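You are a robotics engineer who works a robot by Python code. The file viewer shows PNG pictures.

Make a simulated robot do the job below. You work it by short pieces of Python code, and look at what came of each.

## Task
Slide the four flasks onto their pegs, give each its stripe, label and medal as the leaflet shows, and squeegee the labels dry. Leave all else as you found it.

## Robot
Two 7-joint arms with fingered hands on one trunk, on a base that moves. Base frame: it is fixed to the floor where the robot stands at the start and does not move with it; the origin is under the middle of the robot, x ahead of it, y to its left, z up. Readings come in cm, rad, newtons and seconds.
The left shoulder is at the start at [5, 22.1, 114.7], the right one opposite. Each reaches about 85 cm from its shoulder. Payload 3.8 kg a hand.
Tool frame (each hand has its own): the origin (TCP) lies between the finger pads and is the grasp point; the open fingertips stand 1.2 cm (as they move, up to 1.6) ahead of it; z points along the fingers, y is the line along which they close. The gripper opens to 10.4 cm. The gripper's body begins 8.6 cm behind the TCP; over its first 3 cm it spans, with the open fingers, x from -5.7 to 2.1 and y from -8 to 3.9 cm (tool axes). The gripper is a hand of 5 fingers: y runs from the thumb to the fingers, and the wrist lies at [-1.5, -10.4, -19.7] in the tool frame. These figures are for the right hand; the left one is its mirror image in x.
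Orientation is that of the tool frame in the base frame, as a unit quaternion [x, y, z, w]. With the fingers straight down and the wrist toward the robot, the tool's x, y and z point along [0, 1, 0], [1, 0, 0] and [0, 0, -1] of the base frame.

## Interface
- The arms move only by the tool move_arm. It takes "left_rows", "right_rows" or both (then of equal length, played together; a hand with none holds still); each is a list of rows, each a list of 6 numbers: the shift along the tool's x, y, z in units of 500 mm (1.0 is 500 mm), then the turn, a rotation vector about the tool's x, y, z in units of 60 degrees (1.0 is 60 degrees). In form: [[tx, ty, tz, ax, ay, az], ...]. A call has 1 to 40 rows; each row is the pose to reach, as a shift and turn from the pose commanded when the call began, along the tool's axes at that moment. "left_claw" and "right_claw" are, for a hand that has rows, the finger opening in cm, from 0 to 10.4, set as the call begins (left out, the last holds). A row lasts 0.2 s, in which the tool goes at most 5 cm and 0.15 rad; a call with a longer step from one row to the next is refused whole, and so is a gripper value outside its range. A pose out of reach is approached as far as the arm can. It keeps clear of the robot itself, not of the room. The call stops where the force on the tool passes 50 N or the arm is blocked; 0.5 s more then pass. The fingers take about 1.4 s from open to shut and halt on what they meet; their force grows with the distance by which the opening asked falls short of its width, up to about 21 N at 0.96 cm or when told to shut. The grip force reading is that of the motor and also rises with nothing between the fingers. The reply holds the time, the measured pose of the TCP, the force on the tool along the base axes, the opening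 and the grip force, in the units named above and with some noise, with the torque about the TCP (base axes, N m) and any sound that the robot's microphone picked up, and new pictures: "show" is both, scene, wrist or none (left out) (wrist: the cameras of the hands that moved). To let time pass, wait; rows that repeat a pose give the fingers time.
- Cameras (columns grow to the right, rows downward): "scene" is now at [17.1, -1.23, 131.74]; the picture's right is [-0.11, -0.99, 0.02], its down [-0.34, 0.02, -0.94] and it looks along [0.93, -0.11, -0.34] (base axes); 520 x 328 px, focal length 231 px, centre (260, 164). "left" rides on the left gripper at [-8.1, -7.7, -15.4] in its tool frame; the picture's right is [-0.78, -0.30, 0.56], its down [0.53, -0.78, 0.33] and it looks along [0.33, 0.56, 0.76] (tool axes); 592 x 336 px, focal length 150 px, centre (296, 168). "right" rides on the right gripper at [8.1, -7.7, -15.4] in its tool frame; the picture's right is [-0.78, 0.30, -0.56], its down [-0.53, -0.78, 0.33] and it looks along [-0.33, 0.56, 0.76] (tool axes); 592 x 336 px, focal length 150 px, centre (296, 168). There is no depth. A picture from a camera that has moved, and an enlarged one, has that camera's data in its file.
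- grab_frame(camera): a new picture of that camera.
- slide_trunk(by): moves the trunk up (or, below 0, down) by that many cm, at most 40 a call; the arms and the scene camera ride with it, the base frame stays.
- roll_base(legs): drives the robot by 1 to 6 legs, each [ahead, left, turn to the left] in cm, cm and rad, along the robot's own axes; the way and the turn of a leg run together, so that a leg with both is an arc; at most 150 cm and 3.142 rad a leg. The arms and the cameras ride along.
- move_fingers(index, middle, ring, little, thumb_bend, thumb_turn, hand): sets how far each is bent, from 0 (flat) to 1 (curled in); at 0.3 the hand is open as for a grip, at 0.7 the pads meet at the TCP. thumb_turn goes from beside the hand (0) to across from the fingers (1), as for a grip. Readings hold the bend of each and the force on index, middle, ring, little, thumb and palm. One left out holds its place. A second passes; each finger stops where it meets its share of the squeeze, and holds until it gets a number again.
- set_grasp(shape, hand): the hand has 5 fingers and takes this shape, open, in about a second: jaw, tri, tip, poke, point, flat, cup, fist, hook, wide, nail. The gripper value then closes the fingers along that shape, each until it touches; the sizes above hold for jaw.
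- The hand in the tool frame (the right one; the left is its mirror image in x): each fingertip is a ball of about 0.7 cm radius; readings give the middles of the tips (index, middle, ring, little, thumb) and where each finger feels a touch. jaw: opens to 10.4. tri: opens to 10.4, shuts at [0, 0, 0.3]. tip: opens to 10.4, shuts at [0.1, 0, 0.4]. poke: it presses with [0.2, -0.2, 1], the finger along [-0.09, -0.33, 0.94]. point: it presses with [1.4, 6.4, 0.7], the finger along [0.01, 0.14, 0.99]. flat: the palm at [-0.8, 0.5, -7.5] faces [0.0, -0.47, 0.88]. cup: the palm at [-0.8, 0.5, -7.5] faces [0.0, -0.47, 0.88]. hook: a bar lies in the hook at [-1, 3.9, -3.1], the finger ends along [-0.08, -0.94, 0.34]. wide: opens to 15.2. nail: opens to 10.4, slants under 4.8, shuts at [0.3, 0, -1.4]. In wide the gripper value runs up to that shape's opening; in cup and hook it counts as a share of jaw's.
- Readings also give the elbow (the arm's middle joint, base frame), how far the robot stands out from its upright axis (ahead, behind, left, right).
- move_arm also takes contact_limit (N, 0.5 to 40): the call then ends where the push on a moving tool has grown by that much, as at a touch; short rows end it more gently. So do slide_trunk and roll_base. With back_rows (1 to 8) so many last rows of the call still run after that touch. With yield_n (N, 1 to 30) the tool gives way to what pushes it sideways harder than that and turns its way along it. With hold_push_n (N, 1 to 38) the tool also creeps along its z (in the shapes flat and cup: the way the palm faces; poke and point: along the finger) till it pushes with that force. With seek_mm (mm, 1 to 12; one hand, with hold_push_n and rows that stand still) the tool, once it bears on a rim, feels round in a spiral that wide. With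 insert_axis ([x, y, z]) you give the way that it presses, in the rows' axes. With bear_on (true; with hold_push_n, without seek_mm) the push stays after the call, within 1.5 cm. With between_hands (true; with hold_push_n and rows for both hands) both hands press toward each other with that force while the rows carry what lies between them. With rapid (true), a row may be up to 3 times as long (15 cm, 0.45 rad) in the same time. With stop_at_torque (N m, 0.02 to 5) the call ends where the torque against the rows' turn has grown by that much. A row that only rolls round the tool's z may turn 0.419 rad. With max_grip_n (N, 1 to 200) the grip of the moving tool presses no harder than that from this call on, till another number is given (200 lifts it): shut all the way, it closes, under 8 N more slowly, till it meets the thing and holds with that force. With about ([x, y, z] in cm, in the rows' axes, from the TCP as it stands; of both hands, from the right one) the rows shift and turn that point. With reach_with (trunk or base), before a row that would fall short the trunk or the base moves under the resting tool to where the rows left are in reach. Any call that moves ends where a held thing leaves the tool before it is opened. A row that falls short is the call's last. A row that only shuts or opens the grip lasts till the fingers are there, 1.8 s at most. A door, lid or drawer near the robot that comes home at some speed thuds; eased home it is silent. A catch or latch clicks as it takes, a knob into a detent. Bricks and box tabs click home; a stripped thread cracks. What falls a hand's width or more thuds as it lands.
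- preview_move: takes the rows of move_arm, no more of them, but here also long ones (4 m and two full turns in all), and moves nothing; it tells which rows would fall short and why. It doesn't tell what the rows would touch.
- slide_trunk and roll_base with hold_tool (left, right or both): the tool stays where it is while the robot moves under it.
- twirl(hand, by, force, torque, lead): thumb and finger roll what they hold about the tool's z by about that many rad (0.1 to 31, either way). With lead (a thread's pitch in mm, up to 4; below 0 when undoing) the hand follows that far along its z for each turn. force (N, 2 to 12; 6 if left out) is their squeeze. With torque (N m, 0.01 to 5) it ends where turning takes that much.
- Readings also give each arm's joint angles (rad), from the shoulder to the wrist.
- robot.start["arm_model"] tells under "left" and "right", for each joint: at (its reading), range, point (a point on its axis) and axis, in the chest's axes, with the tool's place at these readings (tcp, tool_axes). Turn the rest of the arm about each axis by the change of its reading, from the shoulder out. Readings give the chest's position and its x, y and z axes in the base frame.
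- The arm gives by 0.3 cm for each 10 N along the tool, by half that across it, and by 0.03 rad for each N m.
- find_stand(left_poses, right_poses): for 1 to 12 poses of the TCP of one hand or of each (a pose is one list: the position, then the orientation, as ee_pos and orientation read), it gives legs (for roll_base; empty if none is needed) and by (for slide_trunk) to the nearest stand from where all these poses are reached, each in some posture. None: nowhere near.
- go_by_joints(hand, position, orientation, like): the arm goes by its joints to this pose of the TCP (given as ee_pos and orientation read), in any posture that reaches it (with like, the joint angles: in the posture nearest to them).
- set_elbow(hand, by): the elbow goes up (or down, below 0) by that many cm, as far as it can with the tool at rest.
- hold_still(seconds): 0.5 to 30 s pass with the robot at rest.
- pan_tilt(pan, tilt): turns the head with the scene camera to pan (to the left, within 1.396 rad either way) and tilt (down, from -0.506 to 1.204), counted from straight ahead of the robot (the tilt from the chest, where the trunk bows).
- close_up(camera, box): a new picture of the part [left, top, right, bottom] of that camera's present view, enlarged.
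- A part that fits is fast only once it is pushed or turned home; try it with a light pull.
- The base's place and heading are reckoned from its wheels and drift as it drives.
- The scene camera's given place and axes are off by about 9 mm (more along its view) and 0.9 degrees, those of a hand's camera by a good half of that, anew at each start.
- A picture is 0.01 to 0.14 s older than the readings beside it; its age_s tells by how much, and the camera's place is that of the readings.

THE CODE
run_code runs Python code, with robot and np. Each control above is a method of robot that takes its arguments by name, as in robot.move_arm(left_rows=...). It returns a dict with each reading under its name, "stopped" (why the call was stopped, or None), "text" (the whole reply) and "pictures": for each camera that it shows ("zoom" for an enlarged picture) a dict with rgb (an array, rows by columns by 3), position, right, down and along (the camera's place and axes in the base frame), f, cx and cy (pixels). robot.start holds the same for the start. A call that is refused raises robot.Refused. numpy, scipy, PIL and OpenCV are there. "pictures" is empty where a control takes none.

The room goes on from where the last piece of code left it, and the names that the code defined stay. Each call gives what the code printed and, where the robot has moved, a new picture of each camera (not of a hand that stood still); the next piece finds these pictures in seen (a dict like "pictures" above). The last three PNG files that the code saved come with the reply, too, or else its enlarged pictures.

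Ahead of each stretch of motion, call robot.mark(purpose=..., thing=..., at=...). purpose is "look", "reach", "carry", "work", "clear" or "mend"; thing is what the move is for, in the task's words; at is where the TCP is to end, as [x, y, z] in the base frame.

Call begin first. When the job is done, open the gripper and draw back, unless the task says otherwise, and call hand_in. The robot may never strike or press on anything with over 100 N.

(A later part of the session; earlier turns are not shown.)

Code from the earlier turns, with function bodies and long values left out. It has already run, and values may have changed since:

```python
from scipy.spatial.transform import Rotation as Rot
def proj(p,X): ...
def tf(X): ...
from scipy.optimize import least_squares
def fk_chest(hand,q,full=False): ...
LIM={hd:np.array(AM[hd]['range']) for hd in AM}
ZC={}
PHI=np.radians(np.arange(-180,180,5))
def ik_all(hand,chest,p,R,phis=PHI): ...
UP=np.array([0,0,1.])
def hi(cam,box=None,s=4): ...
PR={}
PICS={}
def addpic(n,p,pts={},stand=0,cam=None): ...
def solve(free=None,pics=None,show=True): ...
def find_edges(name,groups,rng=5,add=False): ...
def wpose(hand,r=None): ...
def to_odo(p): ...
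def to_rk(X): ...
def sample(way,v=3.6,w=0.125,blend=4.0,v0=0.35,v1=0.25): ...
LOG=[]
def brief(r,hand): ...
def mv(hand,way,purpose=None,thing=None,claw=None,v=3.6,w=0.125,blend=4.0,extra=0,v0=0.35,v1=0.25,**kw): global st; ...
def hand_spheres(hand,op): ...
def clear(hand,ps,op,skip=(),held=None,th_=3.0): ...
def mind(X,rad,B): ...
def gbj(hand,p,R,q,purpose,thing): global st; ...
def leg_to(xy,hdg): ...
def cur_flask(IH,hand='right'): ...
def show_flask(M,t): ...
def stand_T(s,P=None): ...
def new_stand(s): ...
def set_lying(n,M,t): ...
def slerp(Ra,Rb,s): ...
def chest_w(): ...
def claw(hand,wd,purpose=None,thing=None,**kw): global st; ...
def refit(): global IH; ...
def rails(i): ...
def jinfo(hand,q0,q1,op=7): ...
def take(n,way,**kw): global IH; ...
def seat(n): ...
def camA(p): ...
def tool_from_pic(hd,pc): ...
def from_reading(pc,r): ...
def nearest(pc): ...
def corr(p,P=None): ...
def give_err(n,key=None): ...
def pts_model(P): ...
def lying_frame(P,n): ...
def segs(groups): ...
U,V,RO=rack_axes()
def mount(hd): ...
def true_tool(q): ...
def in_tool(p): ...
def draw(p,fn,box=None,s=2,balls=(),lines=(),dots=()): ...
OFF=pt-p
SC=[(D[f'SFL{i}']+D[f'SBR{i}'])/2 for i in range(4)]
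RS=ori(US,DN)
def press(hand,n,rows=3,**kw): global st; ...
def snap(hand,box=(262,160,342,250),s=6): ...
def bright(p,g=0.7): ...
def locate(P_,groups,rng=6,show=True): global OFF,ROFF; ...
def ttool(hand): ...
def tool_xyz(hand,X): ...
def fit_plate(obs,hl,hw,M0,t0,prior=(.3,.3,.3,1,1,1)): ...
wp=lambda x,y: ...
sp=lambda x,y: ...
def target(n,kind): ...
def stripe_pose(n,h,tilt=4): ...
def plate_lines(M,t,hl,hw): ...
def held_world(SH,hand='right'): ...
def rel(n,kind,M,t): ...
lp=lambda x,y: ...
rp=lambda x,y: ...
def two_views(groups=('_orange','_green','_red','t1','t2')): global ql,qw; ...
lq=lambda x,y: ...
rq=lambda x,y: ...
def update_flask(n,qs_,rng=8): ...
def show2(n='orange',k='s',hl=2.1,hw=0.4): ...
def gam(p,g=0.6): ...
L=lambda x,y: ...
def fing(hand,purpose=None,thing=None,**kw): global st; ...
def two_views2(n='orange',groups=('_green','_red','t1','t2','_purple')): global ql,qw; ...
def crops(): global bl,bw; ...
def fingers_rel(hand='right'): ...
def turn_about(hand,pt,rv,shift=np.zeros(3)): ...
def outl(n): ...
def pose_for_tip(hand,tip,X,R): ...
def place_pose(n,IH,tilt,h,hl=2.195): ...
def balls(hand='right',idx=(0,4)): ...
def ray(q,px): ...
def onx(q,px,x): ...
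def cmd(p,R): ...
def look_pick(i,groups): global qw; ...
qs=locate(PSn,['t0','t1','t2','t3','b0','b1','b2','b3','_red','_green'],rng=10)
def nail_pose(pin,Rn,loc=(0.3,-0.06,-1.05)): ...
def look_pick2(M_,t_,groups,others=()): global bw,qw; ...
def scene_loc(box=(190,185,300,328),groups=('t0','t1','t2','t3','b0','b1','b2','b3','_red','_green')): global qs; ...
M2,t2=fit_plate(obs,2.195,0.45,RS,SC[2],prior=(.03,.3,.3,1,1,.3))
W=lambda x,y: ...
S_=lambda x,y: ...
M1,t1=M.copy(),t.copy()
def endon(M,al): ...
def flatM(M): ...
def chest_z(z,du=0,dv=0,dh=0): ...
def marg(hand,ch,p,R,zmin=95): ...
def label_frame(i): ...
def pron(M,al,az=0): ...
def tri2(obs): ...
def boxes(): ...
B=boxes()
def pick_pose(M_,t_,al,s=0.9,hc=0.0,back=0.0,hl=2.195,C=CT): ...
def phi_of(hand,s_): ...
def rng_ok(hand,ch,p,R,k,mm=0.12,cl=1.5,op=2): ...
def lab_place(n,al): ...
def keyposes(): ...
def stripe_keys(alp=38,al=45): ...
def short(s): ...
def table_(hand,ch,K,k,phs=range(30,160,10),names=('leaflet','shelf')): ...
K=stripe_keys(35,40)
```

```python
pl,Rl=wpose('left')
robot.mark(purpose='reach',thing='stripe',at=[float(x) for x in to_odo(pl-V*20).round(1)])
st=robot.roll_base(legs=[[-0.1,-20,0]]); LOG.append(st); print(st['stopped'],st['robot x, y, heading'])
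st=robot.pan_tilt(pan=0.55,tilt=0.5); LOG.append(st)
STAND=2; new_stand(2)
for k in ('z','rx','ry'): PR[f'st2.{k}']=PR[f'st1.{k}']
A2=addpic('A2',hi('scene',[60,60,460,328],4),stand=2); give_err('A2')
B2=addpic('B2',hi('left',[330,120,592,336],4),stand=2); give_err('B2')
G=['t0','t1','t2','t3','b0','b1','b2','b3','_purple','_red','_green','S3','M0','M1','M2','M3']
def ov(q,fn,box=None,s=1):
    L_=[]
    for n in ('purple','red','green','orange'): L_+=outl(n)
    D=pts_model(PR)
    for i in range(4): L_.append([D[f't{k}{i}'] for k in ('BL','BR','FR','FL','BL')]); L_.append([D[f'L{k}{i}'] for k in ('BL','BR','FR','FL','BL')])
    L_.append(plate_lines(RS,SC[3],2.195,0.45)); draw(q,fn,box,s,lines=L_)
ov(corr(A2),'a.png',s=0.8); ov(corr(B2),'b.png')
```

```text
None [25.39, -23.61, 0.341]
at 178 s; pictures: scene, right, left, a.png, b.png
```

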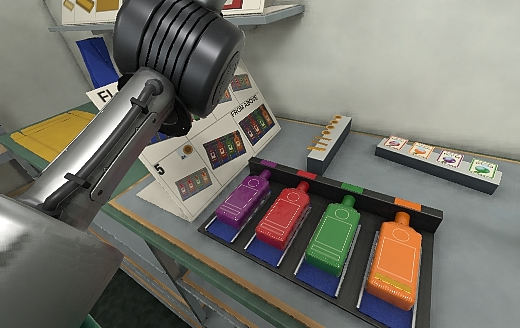

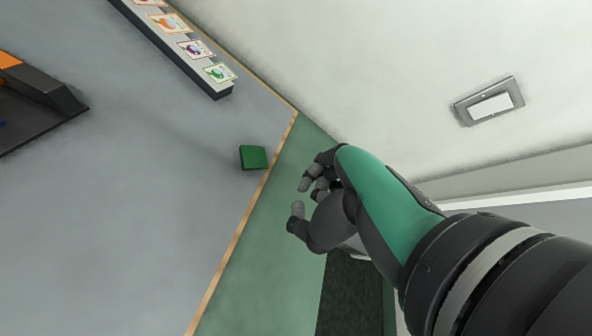

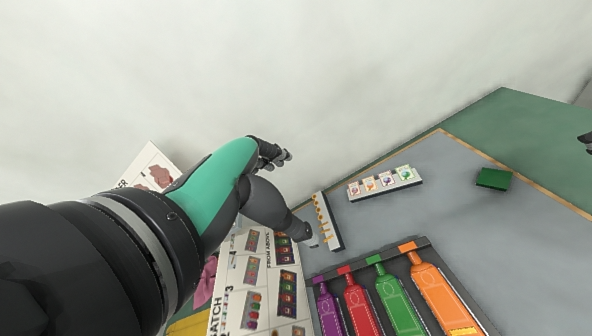

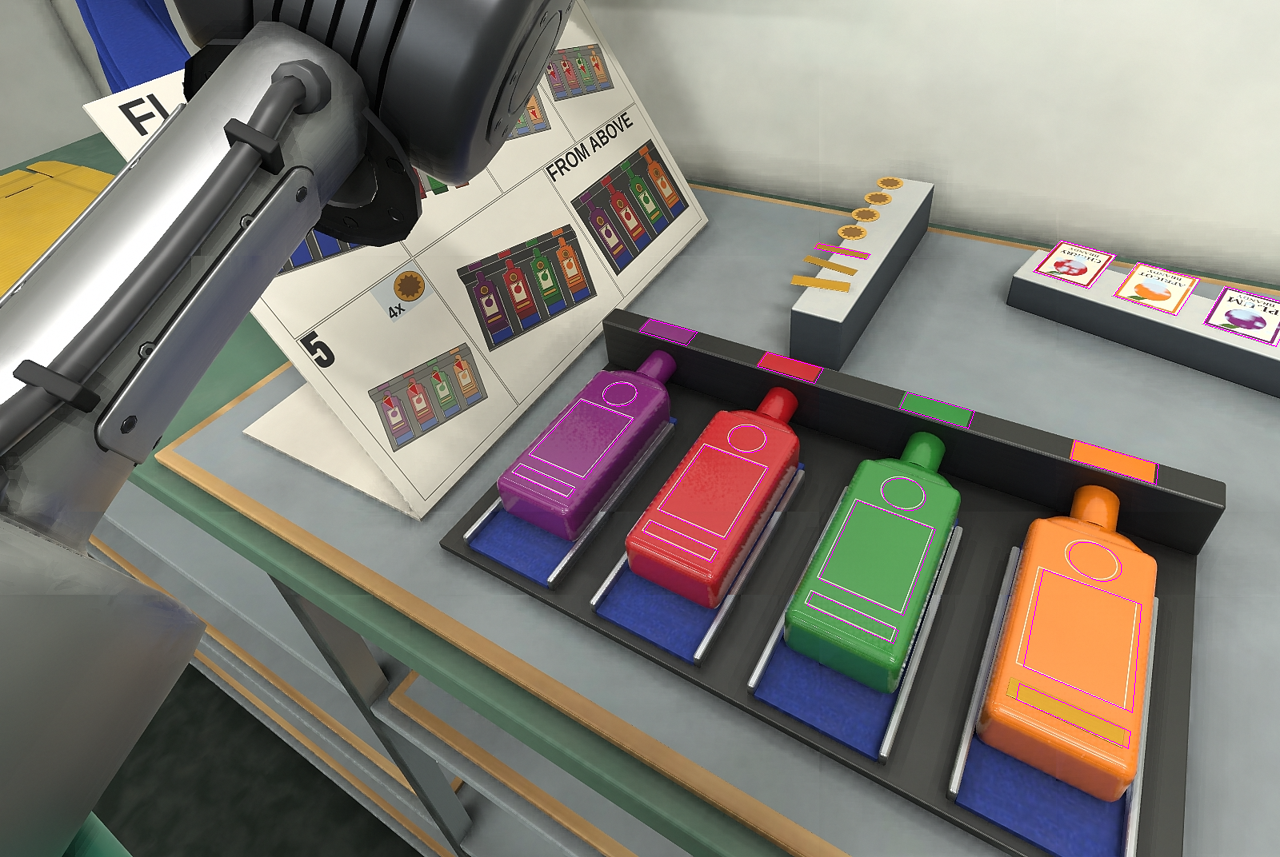

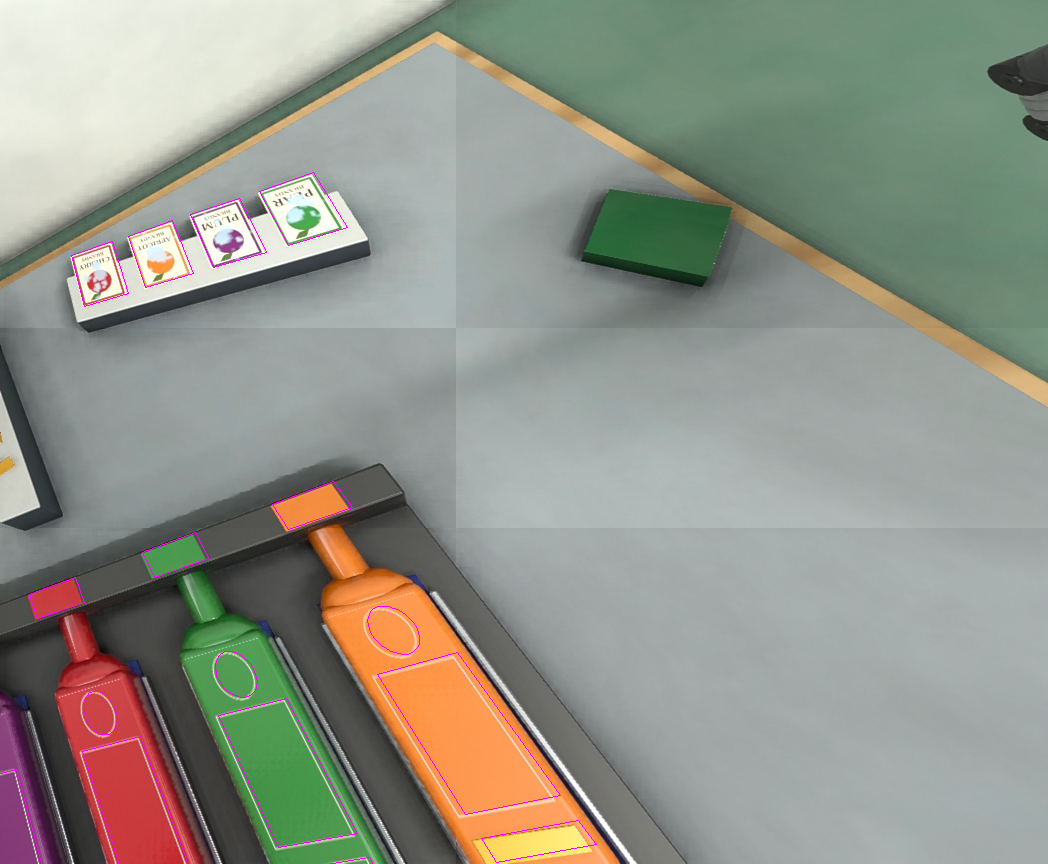

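```python
for rr in (8,3):
    for n in ('A2','B2'): find_edges(n,G,rr)
    solve(free=['st2','e.A2','e.B2'],pics=['A2','B2'],show=(rr==3))
print({k:round(PR[k],3) for k in PR if k.startswith('st')})
update_flask('orange',[corr(A2),corr(B2)])
SQ_R=dict(hi('right',[215,125,295,190],6),stand=2,rd=st); SQ_L=dict(hi('left',[455,150,535,205],6),stand=2,rd=st)
B=boxes(); ch=chest_w(); print(tf(ch[0]+ch[1]@ZC['left']['S']).round(1))
table_('left',ch,K,1,range(40,120,10))
q0=np.array(st['left_joint angles']); print(q0)
pp,Rp=pick_pose(M1,t1,36,hc=7,back=1.0)
Q,mg,el=ik_all('left',ch,pp,Rp)
for k in (0,1):
    for i in range(len(PHI)):
        if mg[i,k]>0.2 and round(np.degrees(PHI[i]))%10==0 and PHI[i]>0: print(k,round(np.degrees(PHI[i])),Q[i,k].round(2),round(mg[i,k],2),tf(el[i]).round(),jinfo('left',q0,Q[i,k],10.4))
table_('left',ch,K,0,range(40,120,10))
```

```text
A2_e (185, 0.14)
B2_e (74, 0.14)
{'st1.x': 0.14, 'st1.y': 0.276, 'st1.a': 0.006, 'st1.z': 0.044, 'st1.rx': -0.0, 'st1.ry': 0.0, 'st2.x': 0.157, 'st2.y': 0.126, 'st2.a': 0.007, 'st2.z': 0.051, 'st2.rx': -0.0, 'st2.ry': 0.0}
orange 65 rms 0.26 [ -9.936 -14.199   0.009] -> [ -9.974 -14.09   -0.003]
[ 22.1  -9.  111.6]
               40          50          60          70          80          90         100         110
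s1     0.10j6   1  0.19j6   1  0.28j6   1  0.37j6   2  0.46j6   3  0.55j6   3  0.63j6   3  0.44j3   3
s3     0.26j6   2  0.29j6   2  0.32j6   2  0.35j6   2  0.36j4   2  0.36j4   2  0.36j4   2  0.36j4   2
green -0.17j6   6 -0.02j6   6  0.13j6   6  0.20j4   6  0.20j4   7  0.20j4   7  0.20j4   8  0.20j4  10
red   -0.16j6   7 -0.01j6   7  0.14j6   7  0.23j4   8  0.23j4   9  0.23j4  10 -0.30j3  11 -1.96j1  12
purple-0.15j6   4 -0.01j6   4  0.14j6   4  0.28j6   5  0.15j1   5 -1.03j1   6 -1.42j1   6 -1.58j1   7
[ 2.009  0.169 -0.628  1.292  0.672 -2.012  0.599]
0 70 [ 1.69  0.78 -1.19  1.14  1.65 -1.72  2.1 ] 0.28 [ 45.  10. 111.] (np.float64(3.4), np.float64(0.0), 0.3)
0 80 [ 1.83  0.81 -1.43  1.14  1.8  -1.63  2.08] 0.37 [ 44.  10. 114.] (np.float64(3.8), np.float64(0.0), 0.3)
0 90 [ 1.97  0.81 -1.68  1.14  1.95 -1.55  2.06] 0.46 [ 44.  10. 116.] (np.float64(4.3), np.float64(0.0), 0.3)
0 100 [ 2.11  0.79 -1.92  1.14  2.1  -1.47  2.02] 0.54 [ 44.  10. 119.] (np.float64(5.2), np.float64(0.0), 0.3)
0 110 [ 2.23  0.74 -2.15  1.14  2.26 -1.4   1.97] 0.42 [ 43.   9. 121.] (np.float64(6.5), np.float64(0.0), 0.3)
0 120 [ 2.34  0.68 -2.36  1.14  2.42 -1.33  1.9 ] 0.21 [ 43.   8. 123.] (np.float64(8.2), np.float64(0.0), 0.3)
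1 70 [ 1.69  0.78 -1.19  1.14 -1.49  1.72 -1.05] 0.28 [ 45.  10. 111.] (np.float64(25.9), np.float64(0.0), 0.3)
1 80 [ 1.83  0.81 -1.43  1.14 -1.34  1.63 -1.06] 0.37 [ 44.  10. 114.] (np.float64(25.1), np.float64(0.0), 0.3)
1 90 [ 1.97  0.81 -1.68  1.14 -1.19  1.55 -1.09] 0.46 [ 44.  10. 116.] (np.float64(24.2), np.float64(0.0), 0.3)
1 100 [ 2.11  0.79 -1.92  1.14 -1.04  1.47 -1.12] 0.54 [ 44.  10. 119.] (np.float64(23.4), np.float64(0.0), 0.3)
1 110 [ 2.23  0.74 -2.15  1.14 -0.88  1.4  -1.18] 0.42 [ 43.   9. 121.] (np.float64(22.5), np.float64(0.0), 0.3)
1 120 [ 2.34  0.68 -2.36  1.14 -0.72  1.33 -1.24] 0.21 [ 43.   8. 123.] (np.float64(21.7), np.float64(0.0), 0.3)
               40          50          60          70          80          90         100         110
s1     0.10j6   1  0.19j6   1  0.28j6   1  0.37j6   2  0.46j6   3  0.55j6   3  0.63j6   3  0.44j3   3
s3     0.26j6   2  0.29j6   2  0.32j6   2  0.35j6   2  0.36j4   2  0.36j4   2  0.36j4   2  0.36j4   2
green -0.17j6   6 -0.02j6   6  0.13j6   6  0.20j4   6  0.20j4   7  0.20j4   7  0.20j4   8  0.20j4  10
red   -0.16j6   7 -0.01j6   7  0.14j6   7  0.23j4   8  0.23j4   9  0.23j4  10 -0.30j3  11 -1.96j1  12
purple-0.15j6   4 -0.01j6   4  0.14j6   4  0.28j6   5  0.15j1   5 -1.03j1   6 -1.42j1   6 -1.58j1   7
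at 178 s; pictures: 1177_zoom.png, 1178_zoom.png, 1179_zoom.png
```

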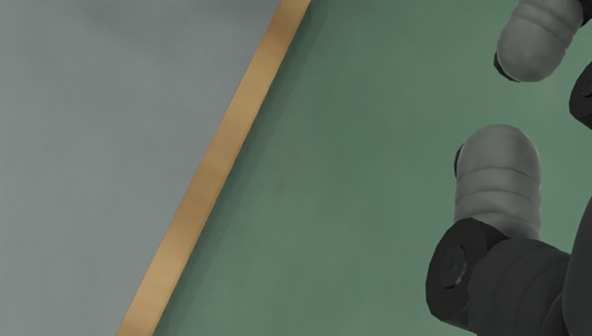

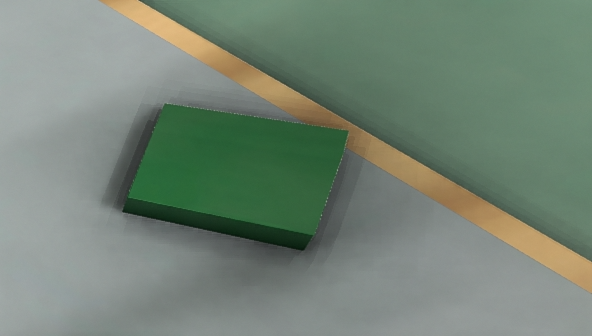

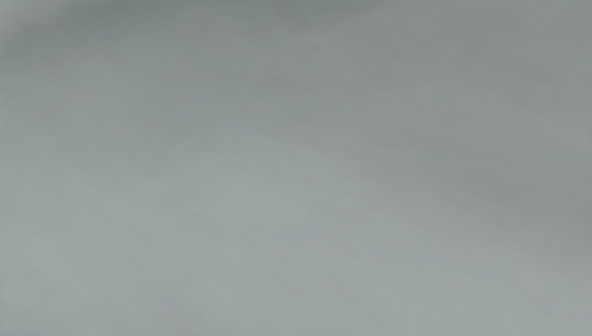

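```python
_hs_jaw=hand_spheres
def hand_spheres(hand,op):
    if op>4.5: return _hs_jaw(hand,op)
    o=op/2+0.68
    S=[(0.1,o,0.4,0.75),(0.2,o+1.05,-1.2,0.9),(0.5,2.7+0.5*(o-0.7),-3.5,1.0),(0.8,2.8,-6,1.2),(1.0,2.6,-8,1.4)]
    for x,z in ((-1,-2.4),(-2.7,-3.0),(-4.4,-3.9)): S+=[(x,3.1,z-0.6,1.1),(x,0.9,z-0.3,1.0),(x,2.8,-7,1.3)]
    S+=[(0.1,-o,0.3,0.8),(0.1,-o-1.2,-1.8,1.0),(0,-4.0,-5.5,1.5),(0,-4.5,-8,2.0)]
    for x in (0.2,-3.7):
        for y in (1.8,-2,-5): S.append((x,y,-10.3,2.2))
    S+=[(-1.5,-5.5,-13.5,4.2),(-1.5,-8,-16.5,4.2),(-1.5,-10.4,-19.7,4.5),(8.6,-8.3,-16.4,3.0),(5,-9,-17.5,2)]
    S=np.array(S,float)
    if hand=='left': S[:,0]*=-1
    return S
AL=36
ph,Rh=pick_pose(M1,t1,AL,hc=0.0,back=1.7)
pre=ph+UP*9-U*8-V*1
Q,mg,el=ik_all('left',ch,pre,Rh,np.radians([80.])); qpre=Q[0,0]; print(qpre.round(2),mg[0,0],jinfo('left',q0,qpre,10.4))
ps=sample([(pre,Rh),(ph+UP*2.5-U*1.0,Rh,2.0),(ph,Rh)],v=1.5); clear('left',ps[:2],10.4); clear('left',ps[2:],1.6,th_=4)
clear('left',[pick_pose(M1,t1,AL,hc=h) for h in (0,0.3,2,3)],1.6,th_=4)
clear('left',[pick_pose(RS,SC[3],AL,hc=h,back=b) for h,b in ((0,1.7),(0,0),(2,0))],1.6,th_=4)
```

```text
[ 1.87  1.07 -1.42  1.57  1.86 -1.64  2.27] 0.3707559390088355 (np.float64(3.6), np.float64(0.0), 1.8)
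clearance {'rackwall': (2.2, 1, [1.1, 6.0, 0.4]), 'shelf': (1.1, 1, [-8.6, -8.3, -16.4])}
clearance {'shelf': (0.9, 0, [-8.6, -8.3, -16.4]), 'rackwall': (2.2, 6, [4.4, 3.1, -4.5]), 'stripes': (0.3, 8, [-0.1, 1.5, 0.4]), 'table': (3.0, 8, [-0.2, 2.5, -1.2])}
clearance {'table': (3.0, 0, [-0.2, 2.5, -1.2]), 'rackwall': (2.6, 0, [4.4, 3.1, -4.5]), 'stripes': (-1.4, 0, [-0.1, 1.5, 0.4]), 'shelf': (3.0, 3, [1.5, -10.4, -19.7])}
clearance {'table': (2.9, 0, [-0.2, 2.5, -1.2]), 'stripes': (-1.0, 1, [-0.1, 1.5, 0.4]), 'shelf': (0.3, 2, [1.5, -10.4, -19.7])}
at 178 s; pictures: none, as the robot has not moved
```

```python
pre=ph+UP*8-U*8-V*3.5
Q,mg,el=ik_all('left',ch,pre,Rh,np.radians([80.])); qpre=Q[0,0]; print(qpre.round(2),mg[0,0],jinfo('left',q0,qpre,10.4))
way=[(ph+UP*2.5-U*1.0+V*0.3,Rh,2.0),(ph,Rh)]
ps=sample([(pre,Rh)]+way,v=1.5); clear('left',ps[:2],10.4); clear('left',ps[2:],1.6,th_=4)
gbj('left',pre,Rh,qpre,'reach','stripe')
st=robot.set_grasp(shape='tip',hand='left'); brief(st,'left')
```

```text
[ 1.81  1.04 -1.38  1.61  1.84 -1.61  2.33] 0.3922124857029001 (np.float64(3.7), np.float64(0.0), 2.4)
clearance {'rackwall': (1.4, 1, [1.1, 6.0, 0.4]), 'stripes': (2.8, 1, [-0.6, 6.0, 0.4]), 'shelf': (2.6, 1, [-8.6, -8.3, -16.4])}
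clearance {'shelf': (2.3, 1, [-8.6, -8.3, -16.4]), 'stripes': (0.3, 8, [-0.1, 1.5, 0.4]), 'rackwall': (2.2, 6, [4.4, 3.1, -4.5]), 'table': (3.0, 8, [-0.2, 2.5, -1.2])}
t=180.6 stop=None left rk=[ 2.21  6.02 13.21] F=[-0.1, -0.4, -0.1] T=[0.01, 0.03, 0.01] w=10.38 gf=0.1 ff=[0.0, 0.1, 0.0, 0.0, 0.1, 0.1] el=[ 39.  15. 113.] q=[1.768, 1.035, -1.314, 1.607, 1.815, -1.639, 2.334]
t=181.5 stop=None left rk=[ 2.3   6.2  13.22] F=[-1.2, 0.8, 0.4] T=[0.0, -0.01, 0.01] w=10.19 gf=0.0 ff=[0.0, 0.1, 0.0, 0.1, 0.0, 0.1] el=[ 39.  15. 113.] q=[1.766, 1.033, -1.314, 1.609, 1.813, -1.641, 2.334]
at 181 s; pictures: scene, left
```

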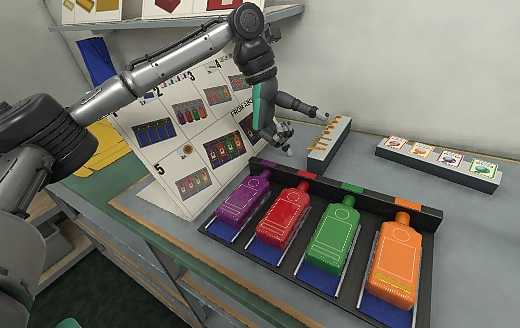

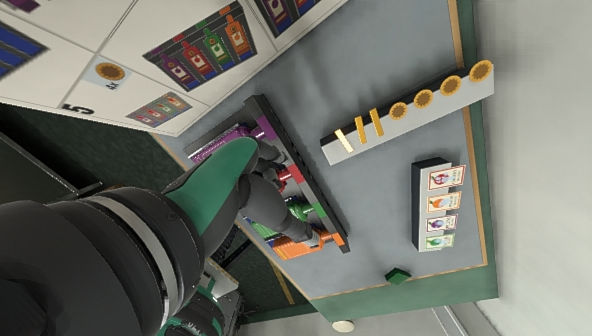

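```python
HG=['S3','M0','M1','M2','M3','t0','t1','t2','t3']
PL=dict(hi('left',[250,40,510,260],5),stand=STAND); ql=locate(PL,HG)
scene_loc((215,100,450,300),('t0','t1','t2','t3','b1','b2','b3','_red','_green','_purple','S3','M0','M1'))
def crop(q,X,hw,hh,s,fn,g=0.8,**kw):
    c=proj(q,X); b=[int(c[0]-hw),int(c[1]-hh),int(c[0]+hw),int(c[1]+hh)]; draw(gam(q,g),fn,b,s,**kw)
    return lambda x,y:np.array([b[0]+x/s,b[1]+y/s])
LN=[plate_lines(M1,t1,2.195,0.45),plate_lines(M2,t2,2.195,0.45),plate_lines(RS,SC[3],2.195,0.45)]
L=crop(ql,SC[2],170,130,3,'l.png',lines=LN); S_=crop(qs,SC[2],100,80,5,'s.png',lines=LN)
```

```text
locate 101 rms 0.24 true [ 2.24  6.16 13.09] off [-0.06 -0.03 -0.13] [ 0.002  0.    -0.003]
at 181 s; pictures: l.png, s.png
```

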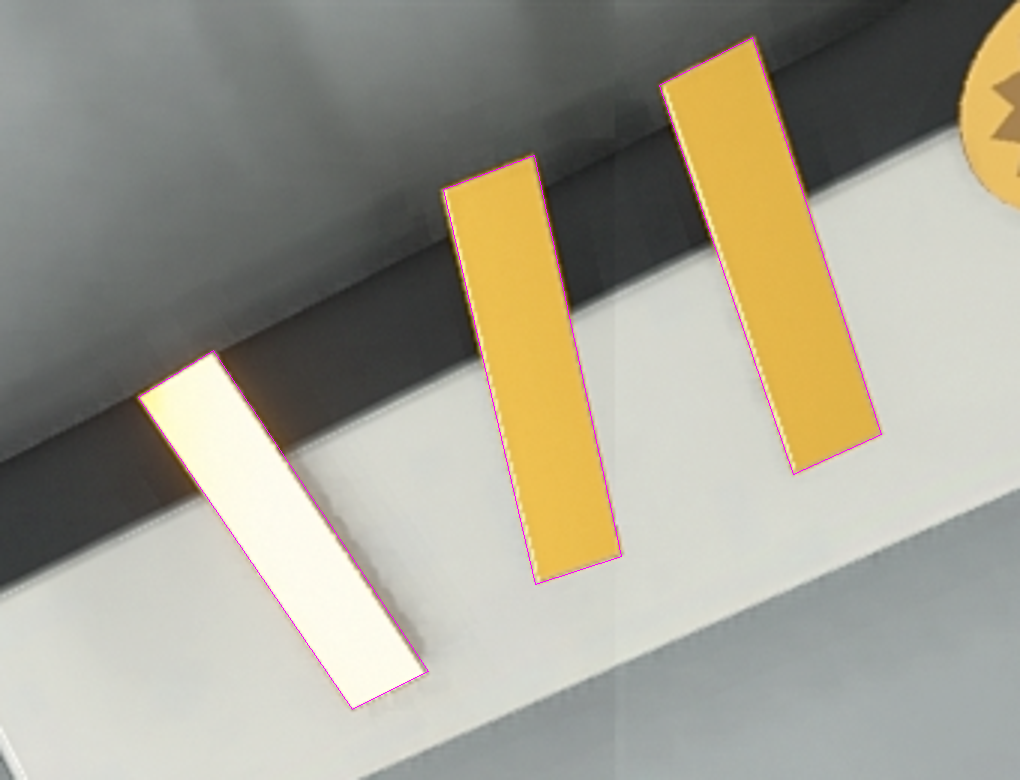

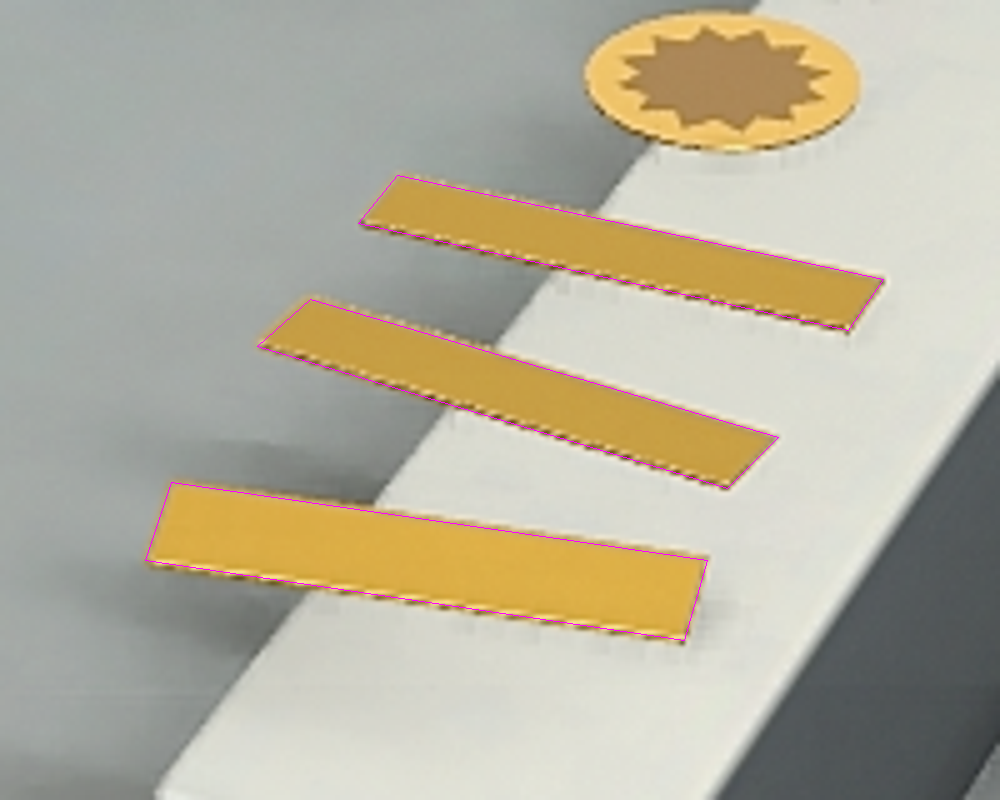

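```python
ph,Rh=cmd(*pick_pose(M1,t1,AL,hc=0.0,back=1.7))
way=[(ph+UP*6-U*4-V*1,Rh,2.0),(ph+UP*2.5-U*0.8+V*0.3,Rh,1.5),(ph,Rh)]
mv('left',way,'reach','stripe',claw=1.7,v=1.7,v0=0.3)
def balls(hand='left',idx=(0,4)):
    p,R=ttool(hand); return [(p+R@np.array(st[hand+'_fingertips'][i]),0.7) for i in idx]
def look_left(M_,t_,LN,groups=HG,hl=2.195):
    global ql,L,S_
    PL=dict(hi('left',[230,60,480,280],6),stand=STAND); ql=locate(PL,list(groups))
    scene_loc((215,100,450,300),('t0','t1','t2','t3','b1','b2','b3','_red','_green','_purple'))
    p,R=ttool('left'); F=flatM(M_); e=t_+M_[:,0]*hl
    for nm,i in (('index',0),('thumb',4)): print(nm,st['left_fingertips'][i],'from end (out,side,down)',((p+R@np.array(st['left_fingertips'][i])-e)@F).round(2))
    L=crop(ql,e,150,140,3.5,'l.png',lines=LN,balls=balls()); S_=crop(qs,e,110,90,4.5,'s.png',lines=LN,balls=balls())
look_left(M1,t1,LN)
```

```text
t=184.1 stop=None left rk=[10.09  9.66  5.53] F=[0.2, -0.3, -1.0] T=[0.03, 0.01, 0.03] w=1.56 gf=0.0 ff=[0.1, 0.1, 0.0, 0.1, 0.0, 0.0] el=[ 44.  11. 110.] q=[1.653, 0.845, -1.344, 1.187, 1.717, -1.552, 2.063]
   | left joints allow a turn about the tool's z of: [3.142, -0.698]
   rows 10 err [-0.17  0.05  0.12] [0.001 0.003 0.   ]
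locate 37 rms 0.42 true [10.18  9.58  5.32] off [ 0.09 -0.07 -0.21] [ 0.001  0.    -0.001]
index [-0.03, 1.51, 0.39] from end (out,side,down) [ 1.67 -0.09  1.21]
thumb [0.03, -1.61, 0.27] from end (out,side,down) [-0.07 -0.14 -1.38]
at 184 s; pictures: scene, left, l.png, s.png
```

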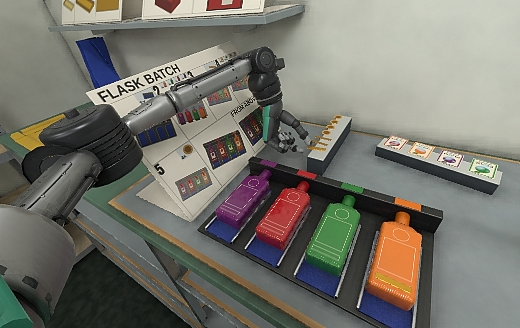

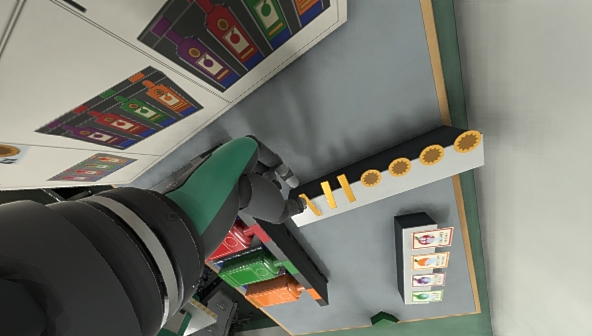

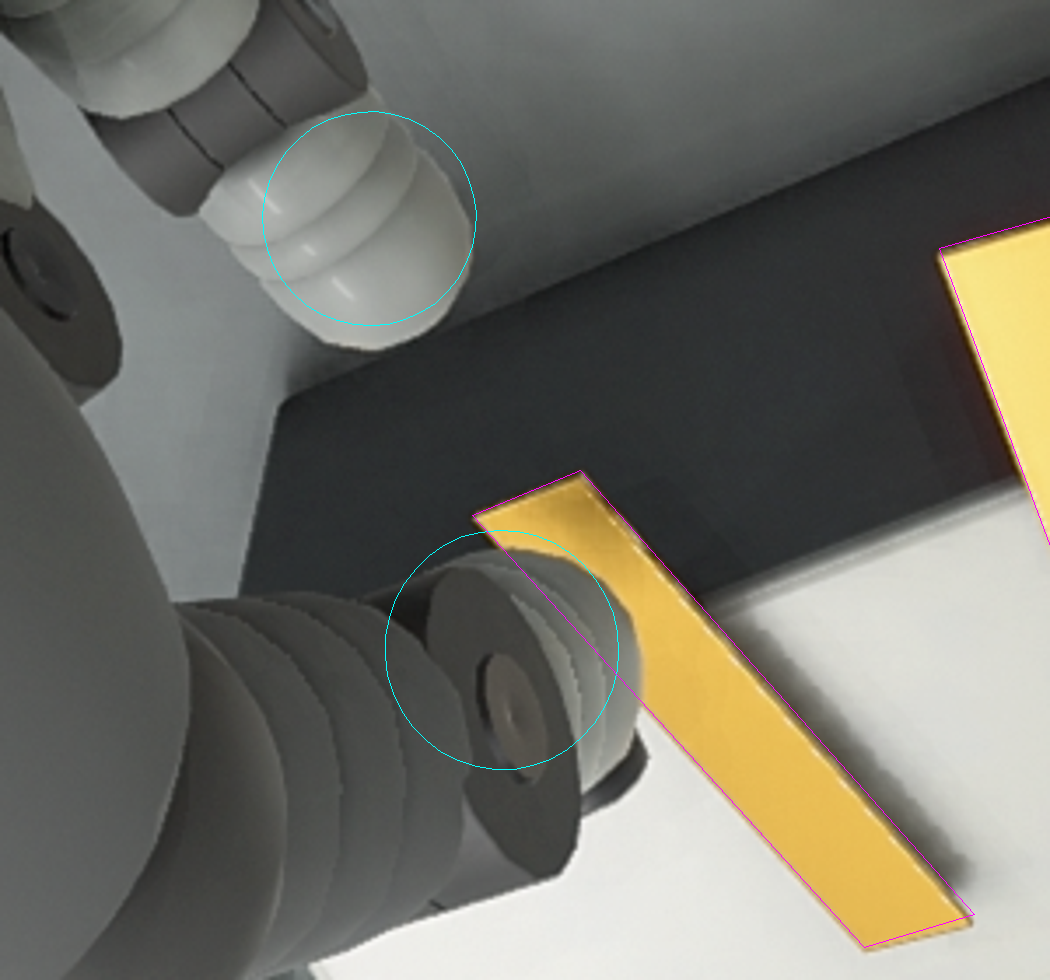

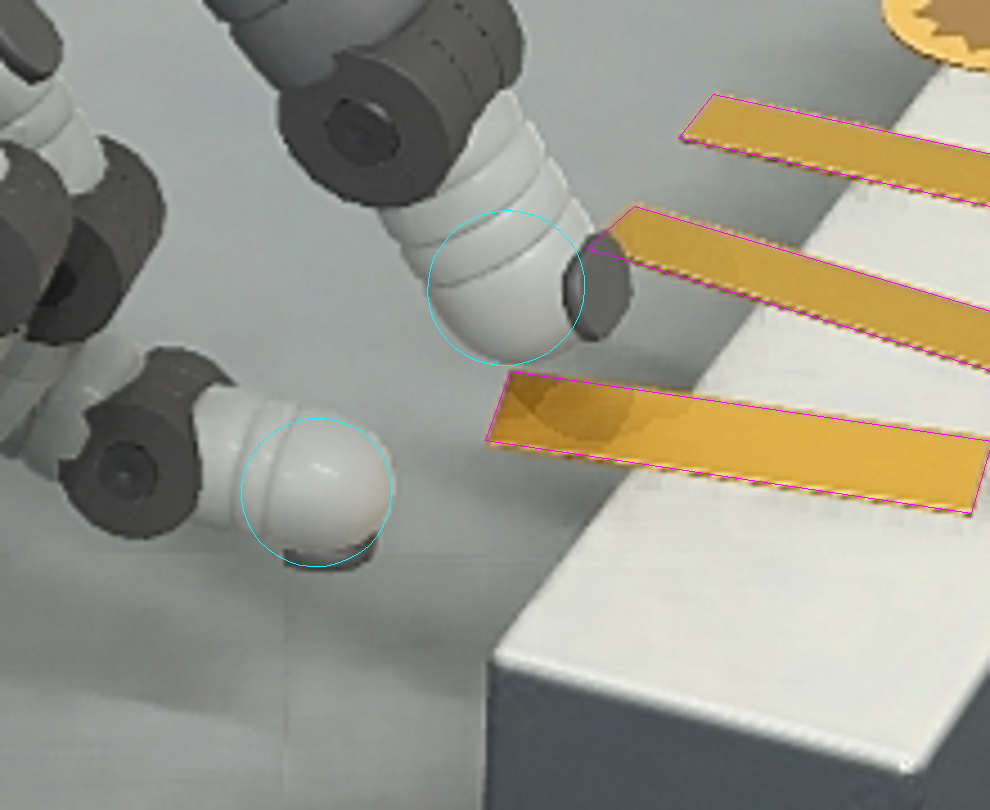

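```python
F=flatM(M1); e=t1+M1[:,0]*2.195; p,R=ttool('left')
for nm,a,b in (('index',(368,243),(322,490)),('thumb',(522,668),(512,283))):
    X=tri2([(ql,L(*a)),(qs,S_(*b))]); print(nm,((X-e)@F).round(2),(R.T@(X-p)).round(2))
```

```text
index [ 1.59 -0.18  1.1 ] [0.05 1.38 0.4 ]
thumb [-0.16 -0.11 -1.45] [-0.01 -1.72  0.3 ]
at 184 s; pictures: none, as the robot has not moved
```

```python
p,R=wpose('left')
mv('left',[(p-F[:,0]*1.55+F[:,1]*0.14+UP*0.05,R)],'reach','stripe',v=0.6)
look_left(M1,t1,LN)
```

```text
t=185.7 stop=None left rk=[10.63  7.94  5.59] F=[-0.5, 0.1, 0.7] T=[0.01, 0.0, 0.0] w=1.56 gf=0.2 ff=[0.0, 0.0, 0.0, 0.0, 0.1, 0.0] el=[ 44.  10. 111.] q=[1.677, 0.817, -1.381, 1.182, 1.731, -1.531, 2.087]
   | left joints allow a turn about the tool's z of: [3.142, -0.698]
   rows 5 err [ 0.17 -0.21  0.01] [-0.001 -0.002  0.001]
locate 20 rms 0.5 true [10.79  7.85  5.52] off [ 0.16 -0.09 -0.07] [ 0.002 -0.     0.001]
index [-0.03, 1.51, 0.39] from end (out,side,down) [-0.13  0.26  1.01]
thumb [0.03, -1.61, 0.27] from end (out,side,down) [-1.87  0.2  -1.58]
at 186 s; pictures: scene, left, l.png, s.png
```

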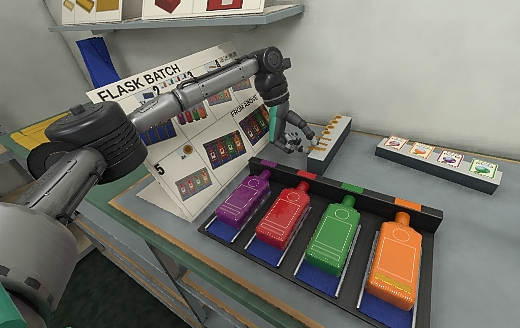

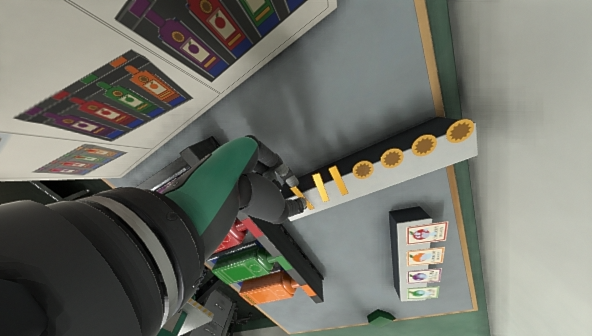

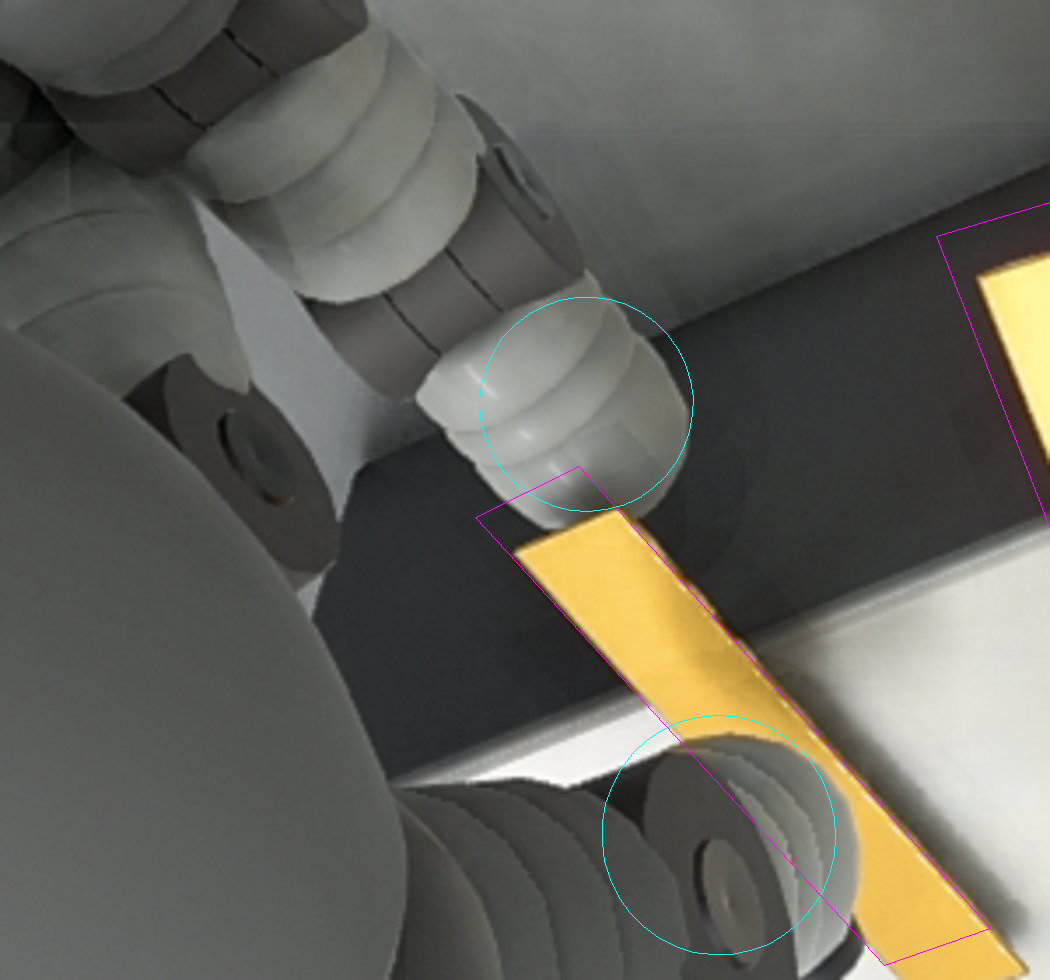

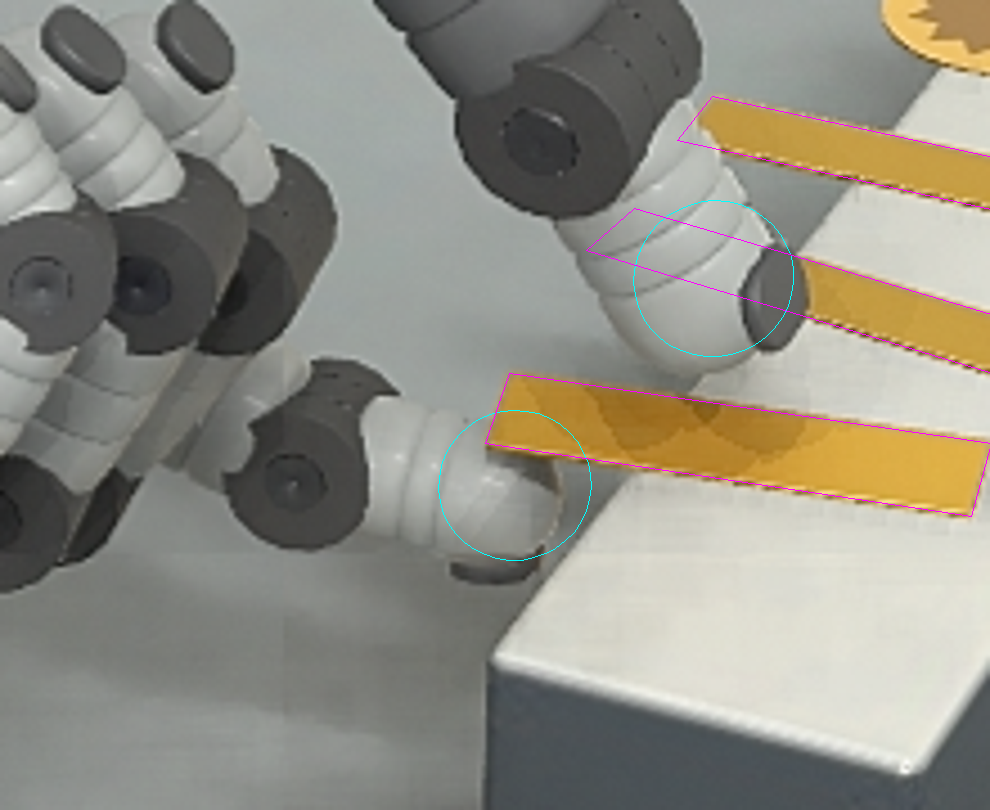

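```python
_pm=pts_model; OVR={}
def pts_model(P):
    D=_pm(P); D.update(OVR); return D
def set_stripe(i,M_,t_):
    c=plate_lines(M_,t_,2.195,0.45)
    old={k:_pm(PR)[f'S{k}{i}'] for k in ('BL','BR','FL','FR')}
    for k,v in old.items(): OVR[f'S{k}{i}']=min(c[:4],key=lambda x:np.linalg.norm(x-v))
set_stripe(1,M1,t1); set_stripe(2,M2,t2)
def locate(P_,groups,rng=None,show=True):
    n='_loc'; PICS[n]=dict(P_,pts={},edges=[]); PICS[n].pop('err',None)
    for k in range(6): PR.pop(f'e.{n}.{k}',None)
    give_err(n)
    try:
        for rr in ((rng or (8 if P_['cam']=='scene' else 18)),7,3):
            k=find_edges(n,groups,rr); D=pts_model(PR); p=PICS[n]; ks=[f'e.{n}.{j}' for j in range(6)]
            A3=np.array([D[e[0]] for e in p['edges']]);B3=np.array([D[e[1]] for e in p['edges']]);X=np.array([e[2] for e in p['edges']])
            def f(x):
                P=dict(PR); P.update(zip(ks,x)); q=corr(p,P); A=proj(q,A3);B=proj(q,B3); d=B-A; d/=np.linalg.norm(d,axis=1)[:,None]; r=d[:,0]*(X-A)[:,1]-d[:,1]*(X-A)[:,0]
                return np.concatenate([r/np.sqrt(1+np.abs(r)),x/np.array([.1,.1,.1,.003,.003,.003])])
            s=least_squares(f,[PR[k_] for k_ in ks]); PR.update(zip(ks,map(float,s.x)))
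        q=corr(PICS[n])
    finally:
        del PICS[n]
        for j in range(6): PR.pop(f'e.{n}.{j}',None)
    if q['cam']!='scene':
        global OFF,ROFF
        pt,Rt=true_tool(q); p,R=wpose(q['cam']); OFF=pt-p; ROFF=Rt@R.T
        if show: print('locate',k,'rms',np.sqrt((s.fun[:-6]**2).mean()).round(2),'true',to_rk(pt).round(2),'off',(to_rk(pt)-to_rk(p)).round(2),Rot.from_matrix(ROFF).as_rotvec().round(3))
    return q
look_left(M1,t1,LN,groups=HG+['S1','S2'])
```

```text
Traceback (most recent call last):
  File "code82", line 17, in pts_model
    D=_pm(P); M,t=frame(P,'sb'); g=lambda n:P['s.'+n]; k=np.arange(12)*np.pi/6
  File "code82", line 17, in pts_model
    D=_pm(P); M,t=frame(P,'sb'); g=lambda n:P['s.'+n]; k=np.arange(12)*np.pi/6
  File "code82", line 17, in pts_model
    D=_pm(P); M,t=frame(P,'sb'); g=lambda n:P['s.'+n]; k=np.arange(12)*np.pi/6
RecursionError: maximum recursion depth exceeded
at 186 s; pictures: none, as the robot has not moved
```

```python
import linecache
import ast
def fn_src(code,name):
    src=''.join(linecache.cache[code][2]); 
    for nd in ast.parse(src).body:
        if isinstance(nd,ast.FunctionDef) and nd.name==name: return ast.get_source_segment(src,nd)
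exec(fn_src('code25','pts_model').replace('def pts_model','def _pm',1),globals())
exec(fn_src('code82','pts_model').replace('def pts_model','def pts_model82',1),globals())
OVR={}
def pts_model(P):
    D=pts_model82(P); D.update(OVR); return D
def set_stripe(i,M_,t_):
    c=plate_lines(M_,t_,2.195,0.45); D0=pts_model82(PR)
    for k in ('BL','BR','FL','FR'): OVR[f'S{k}{i}']=min(c[:4],key=lambda x:np.linalg.norm(x-D0[f'S{k}{i}']))
set_stripe(1,M1,t1); set_stripe(2,M2,t2)
exec(fn_src('code172','locate'),globals())
look_left(M1,t1,LN,groups=HG+['S1','S2'])
```

```text
locate 99 rms 0.4 true [10.64  8.14  5.36] off [ 0.01  0.2  -0.23] [ 0.003  0.002 -0.   ]
index [-0.03, 1.51, 0.39] from end (out,side,down) [0.17 0.15 1.17]
thumb [0.03, -1.61, 0.27] from end (out,side,down) [-1.57  0.1  -1.42]
at 186 s; pictures: l.png, s.png
```

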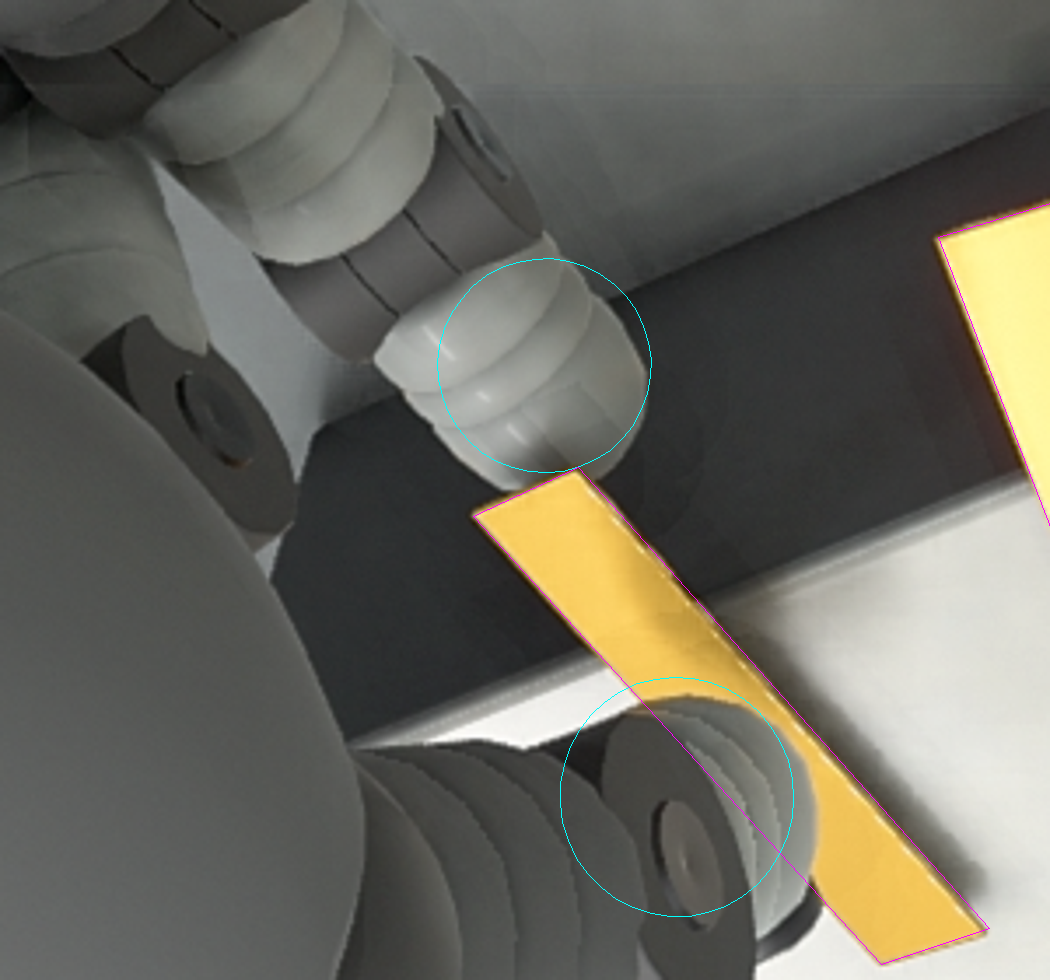

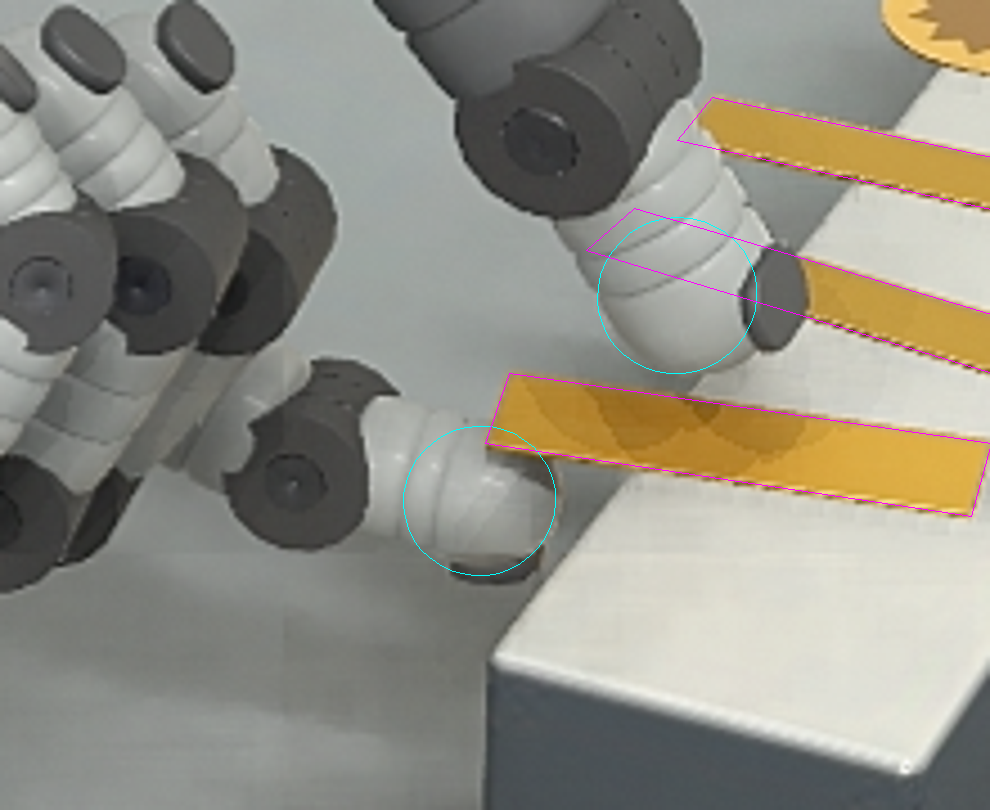

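```python
robot.mark(purpose='reach',thing='stripe',at=st['left_ee_pos'])
st=robot.move_arm(left_rows=[[0]*6],left_claw=0,max_grip_n=5); LOG.append(st); brief(st,'left')
look_left(M1,t1,LN,groups=HG+['S2'])
```

```text
t=187.0 stop=None left rk=[10.55  8.03  5.46] F=[-0.2, 0.5, 0.1] T=[-0.01, -0.04, 0.0] w=0.0 gf=4.6 ff=[3.2, 0.0, 0.0, 0.0, 3.3, 0.1] el=[ 44.  10. 111.] q=[1.676, 0.815, -1.381, 1.178, 1.731, -1.532, 2.086]
   | left_mean force: [-0.1, 0.07, 0.09]
   | left_touch: [[-0.09, -0.05, 0.3], -, -, -, [-0.14, -0.09, 0.37]]
   | right_mean force: [-0.13, -0.09, -0.03]
   | left joints allow a turn about the tool's z of: [3.142, -0.698]
locate 88 rms 0.33 true [10.64  8.13  5.33] off [ 0.08  0.1  -0.13] [ 0.001  0.001 -0.002]
index [-0.27, 0.49, 0.36] from end (out,side,down) [-0.41  0.39  0.35]
thumb [0.01, -0.73, 0.31] from end (out,side,down) [-1.09  0.11 -0.66]
at 187 s; pictures: scene, left, l.png, s.png
```

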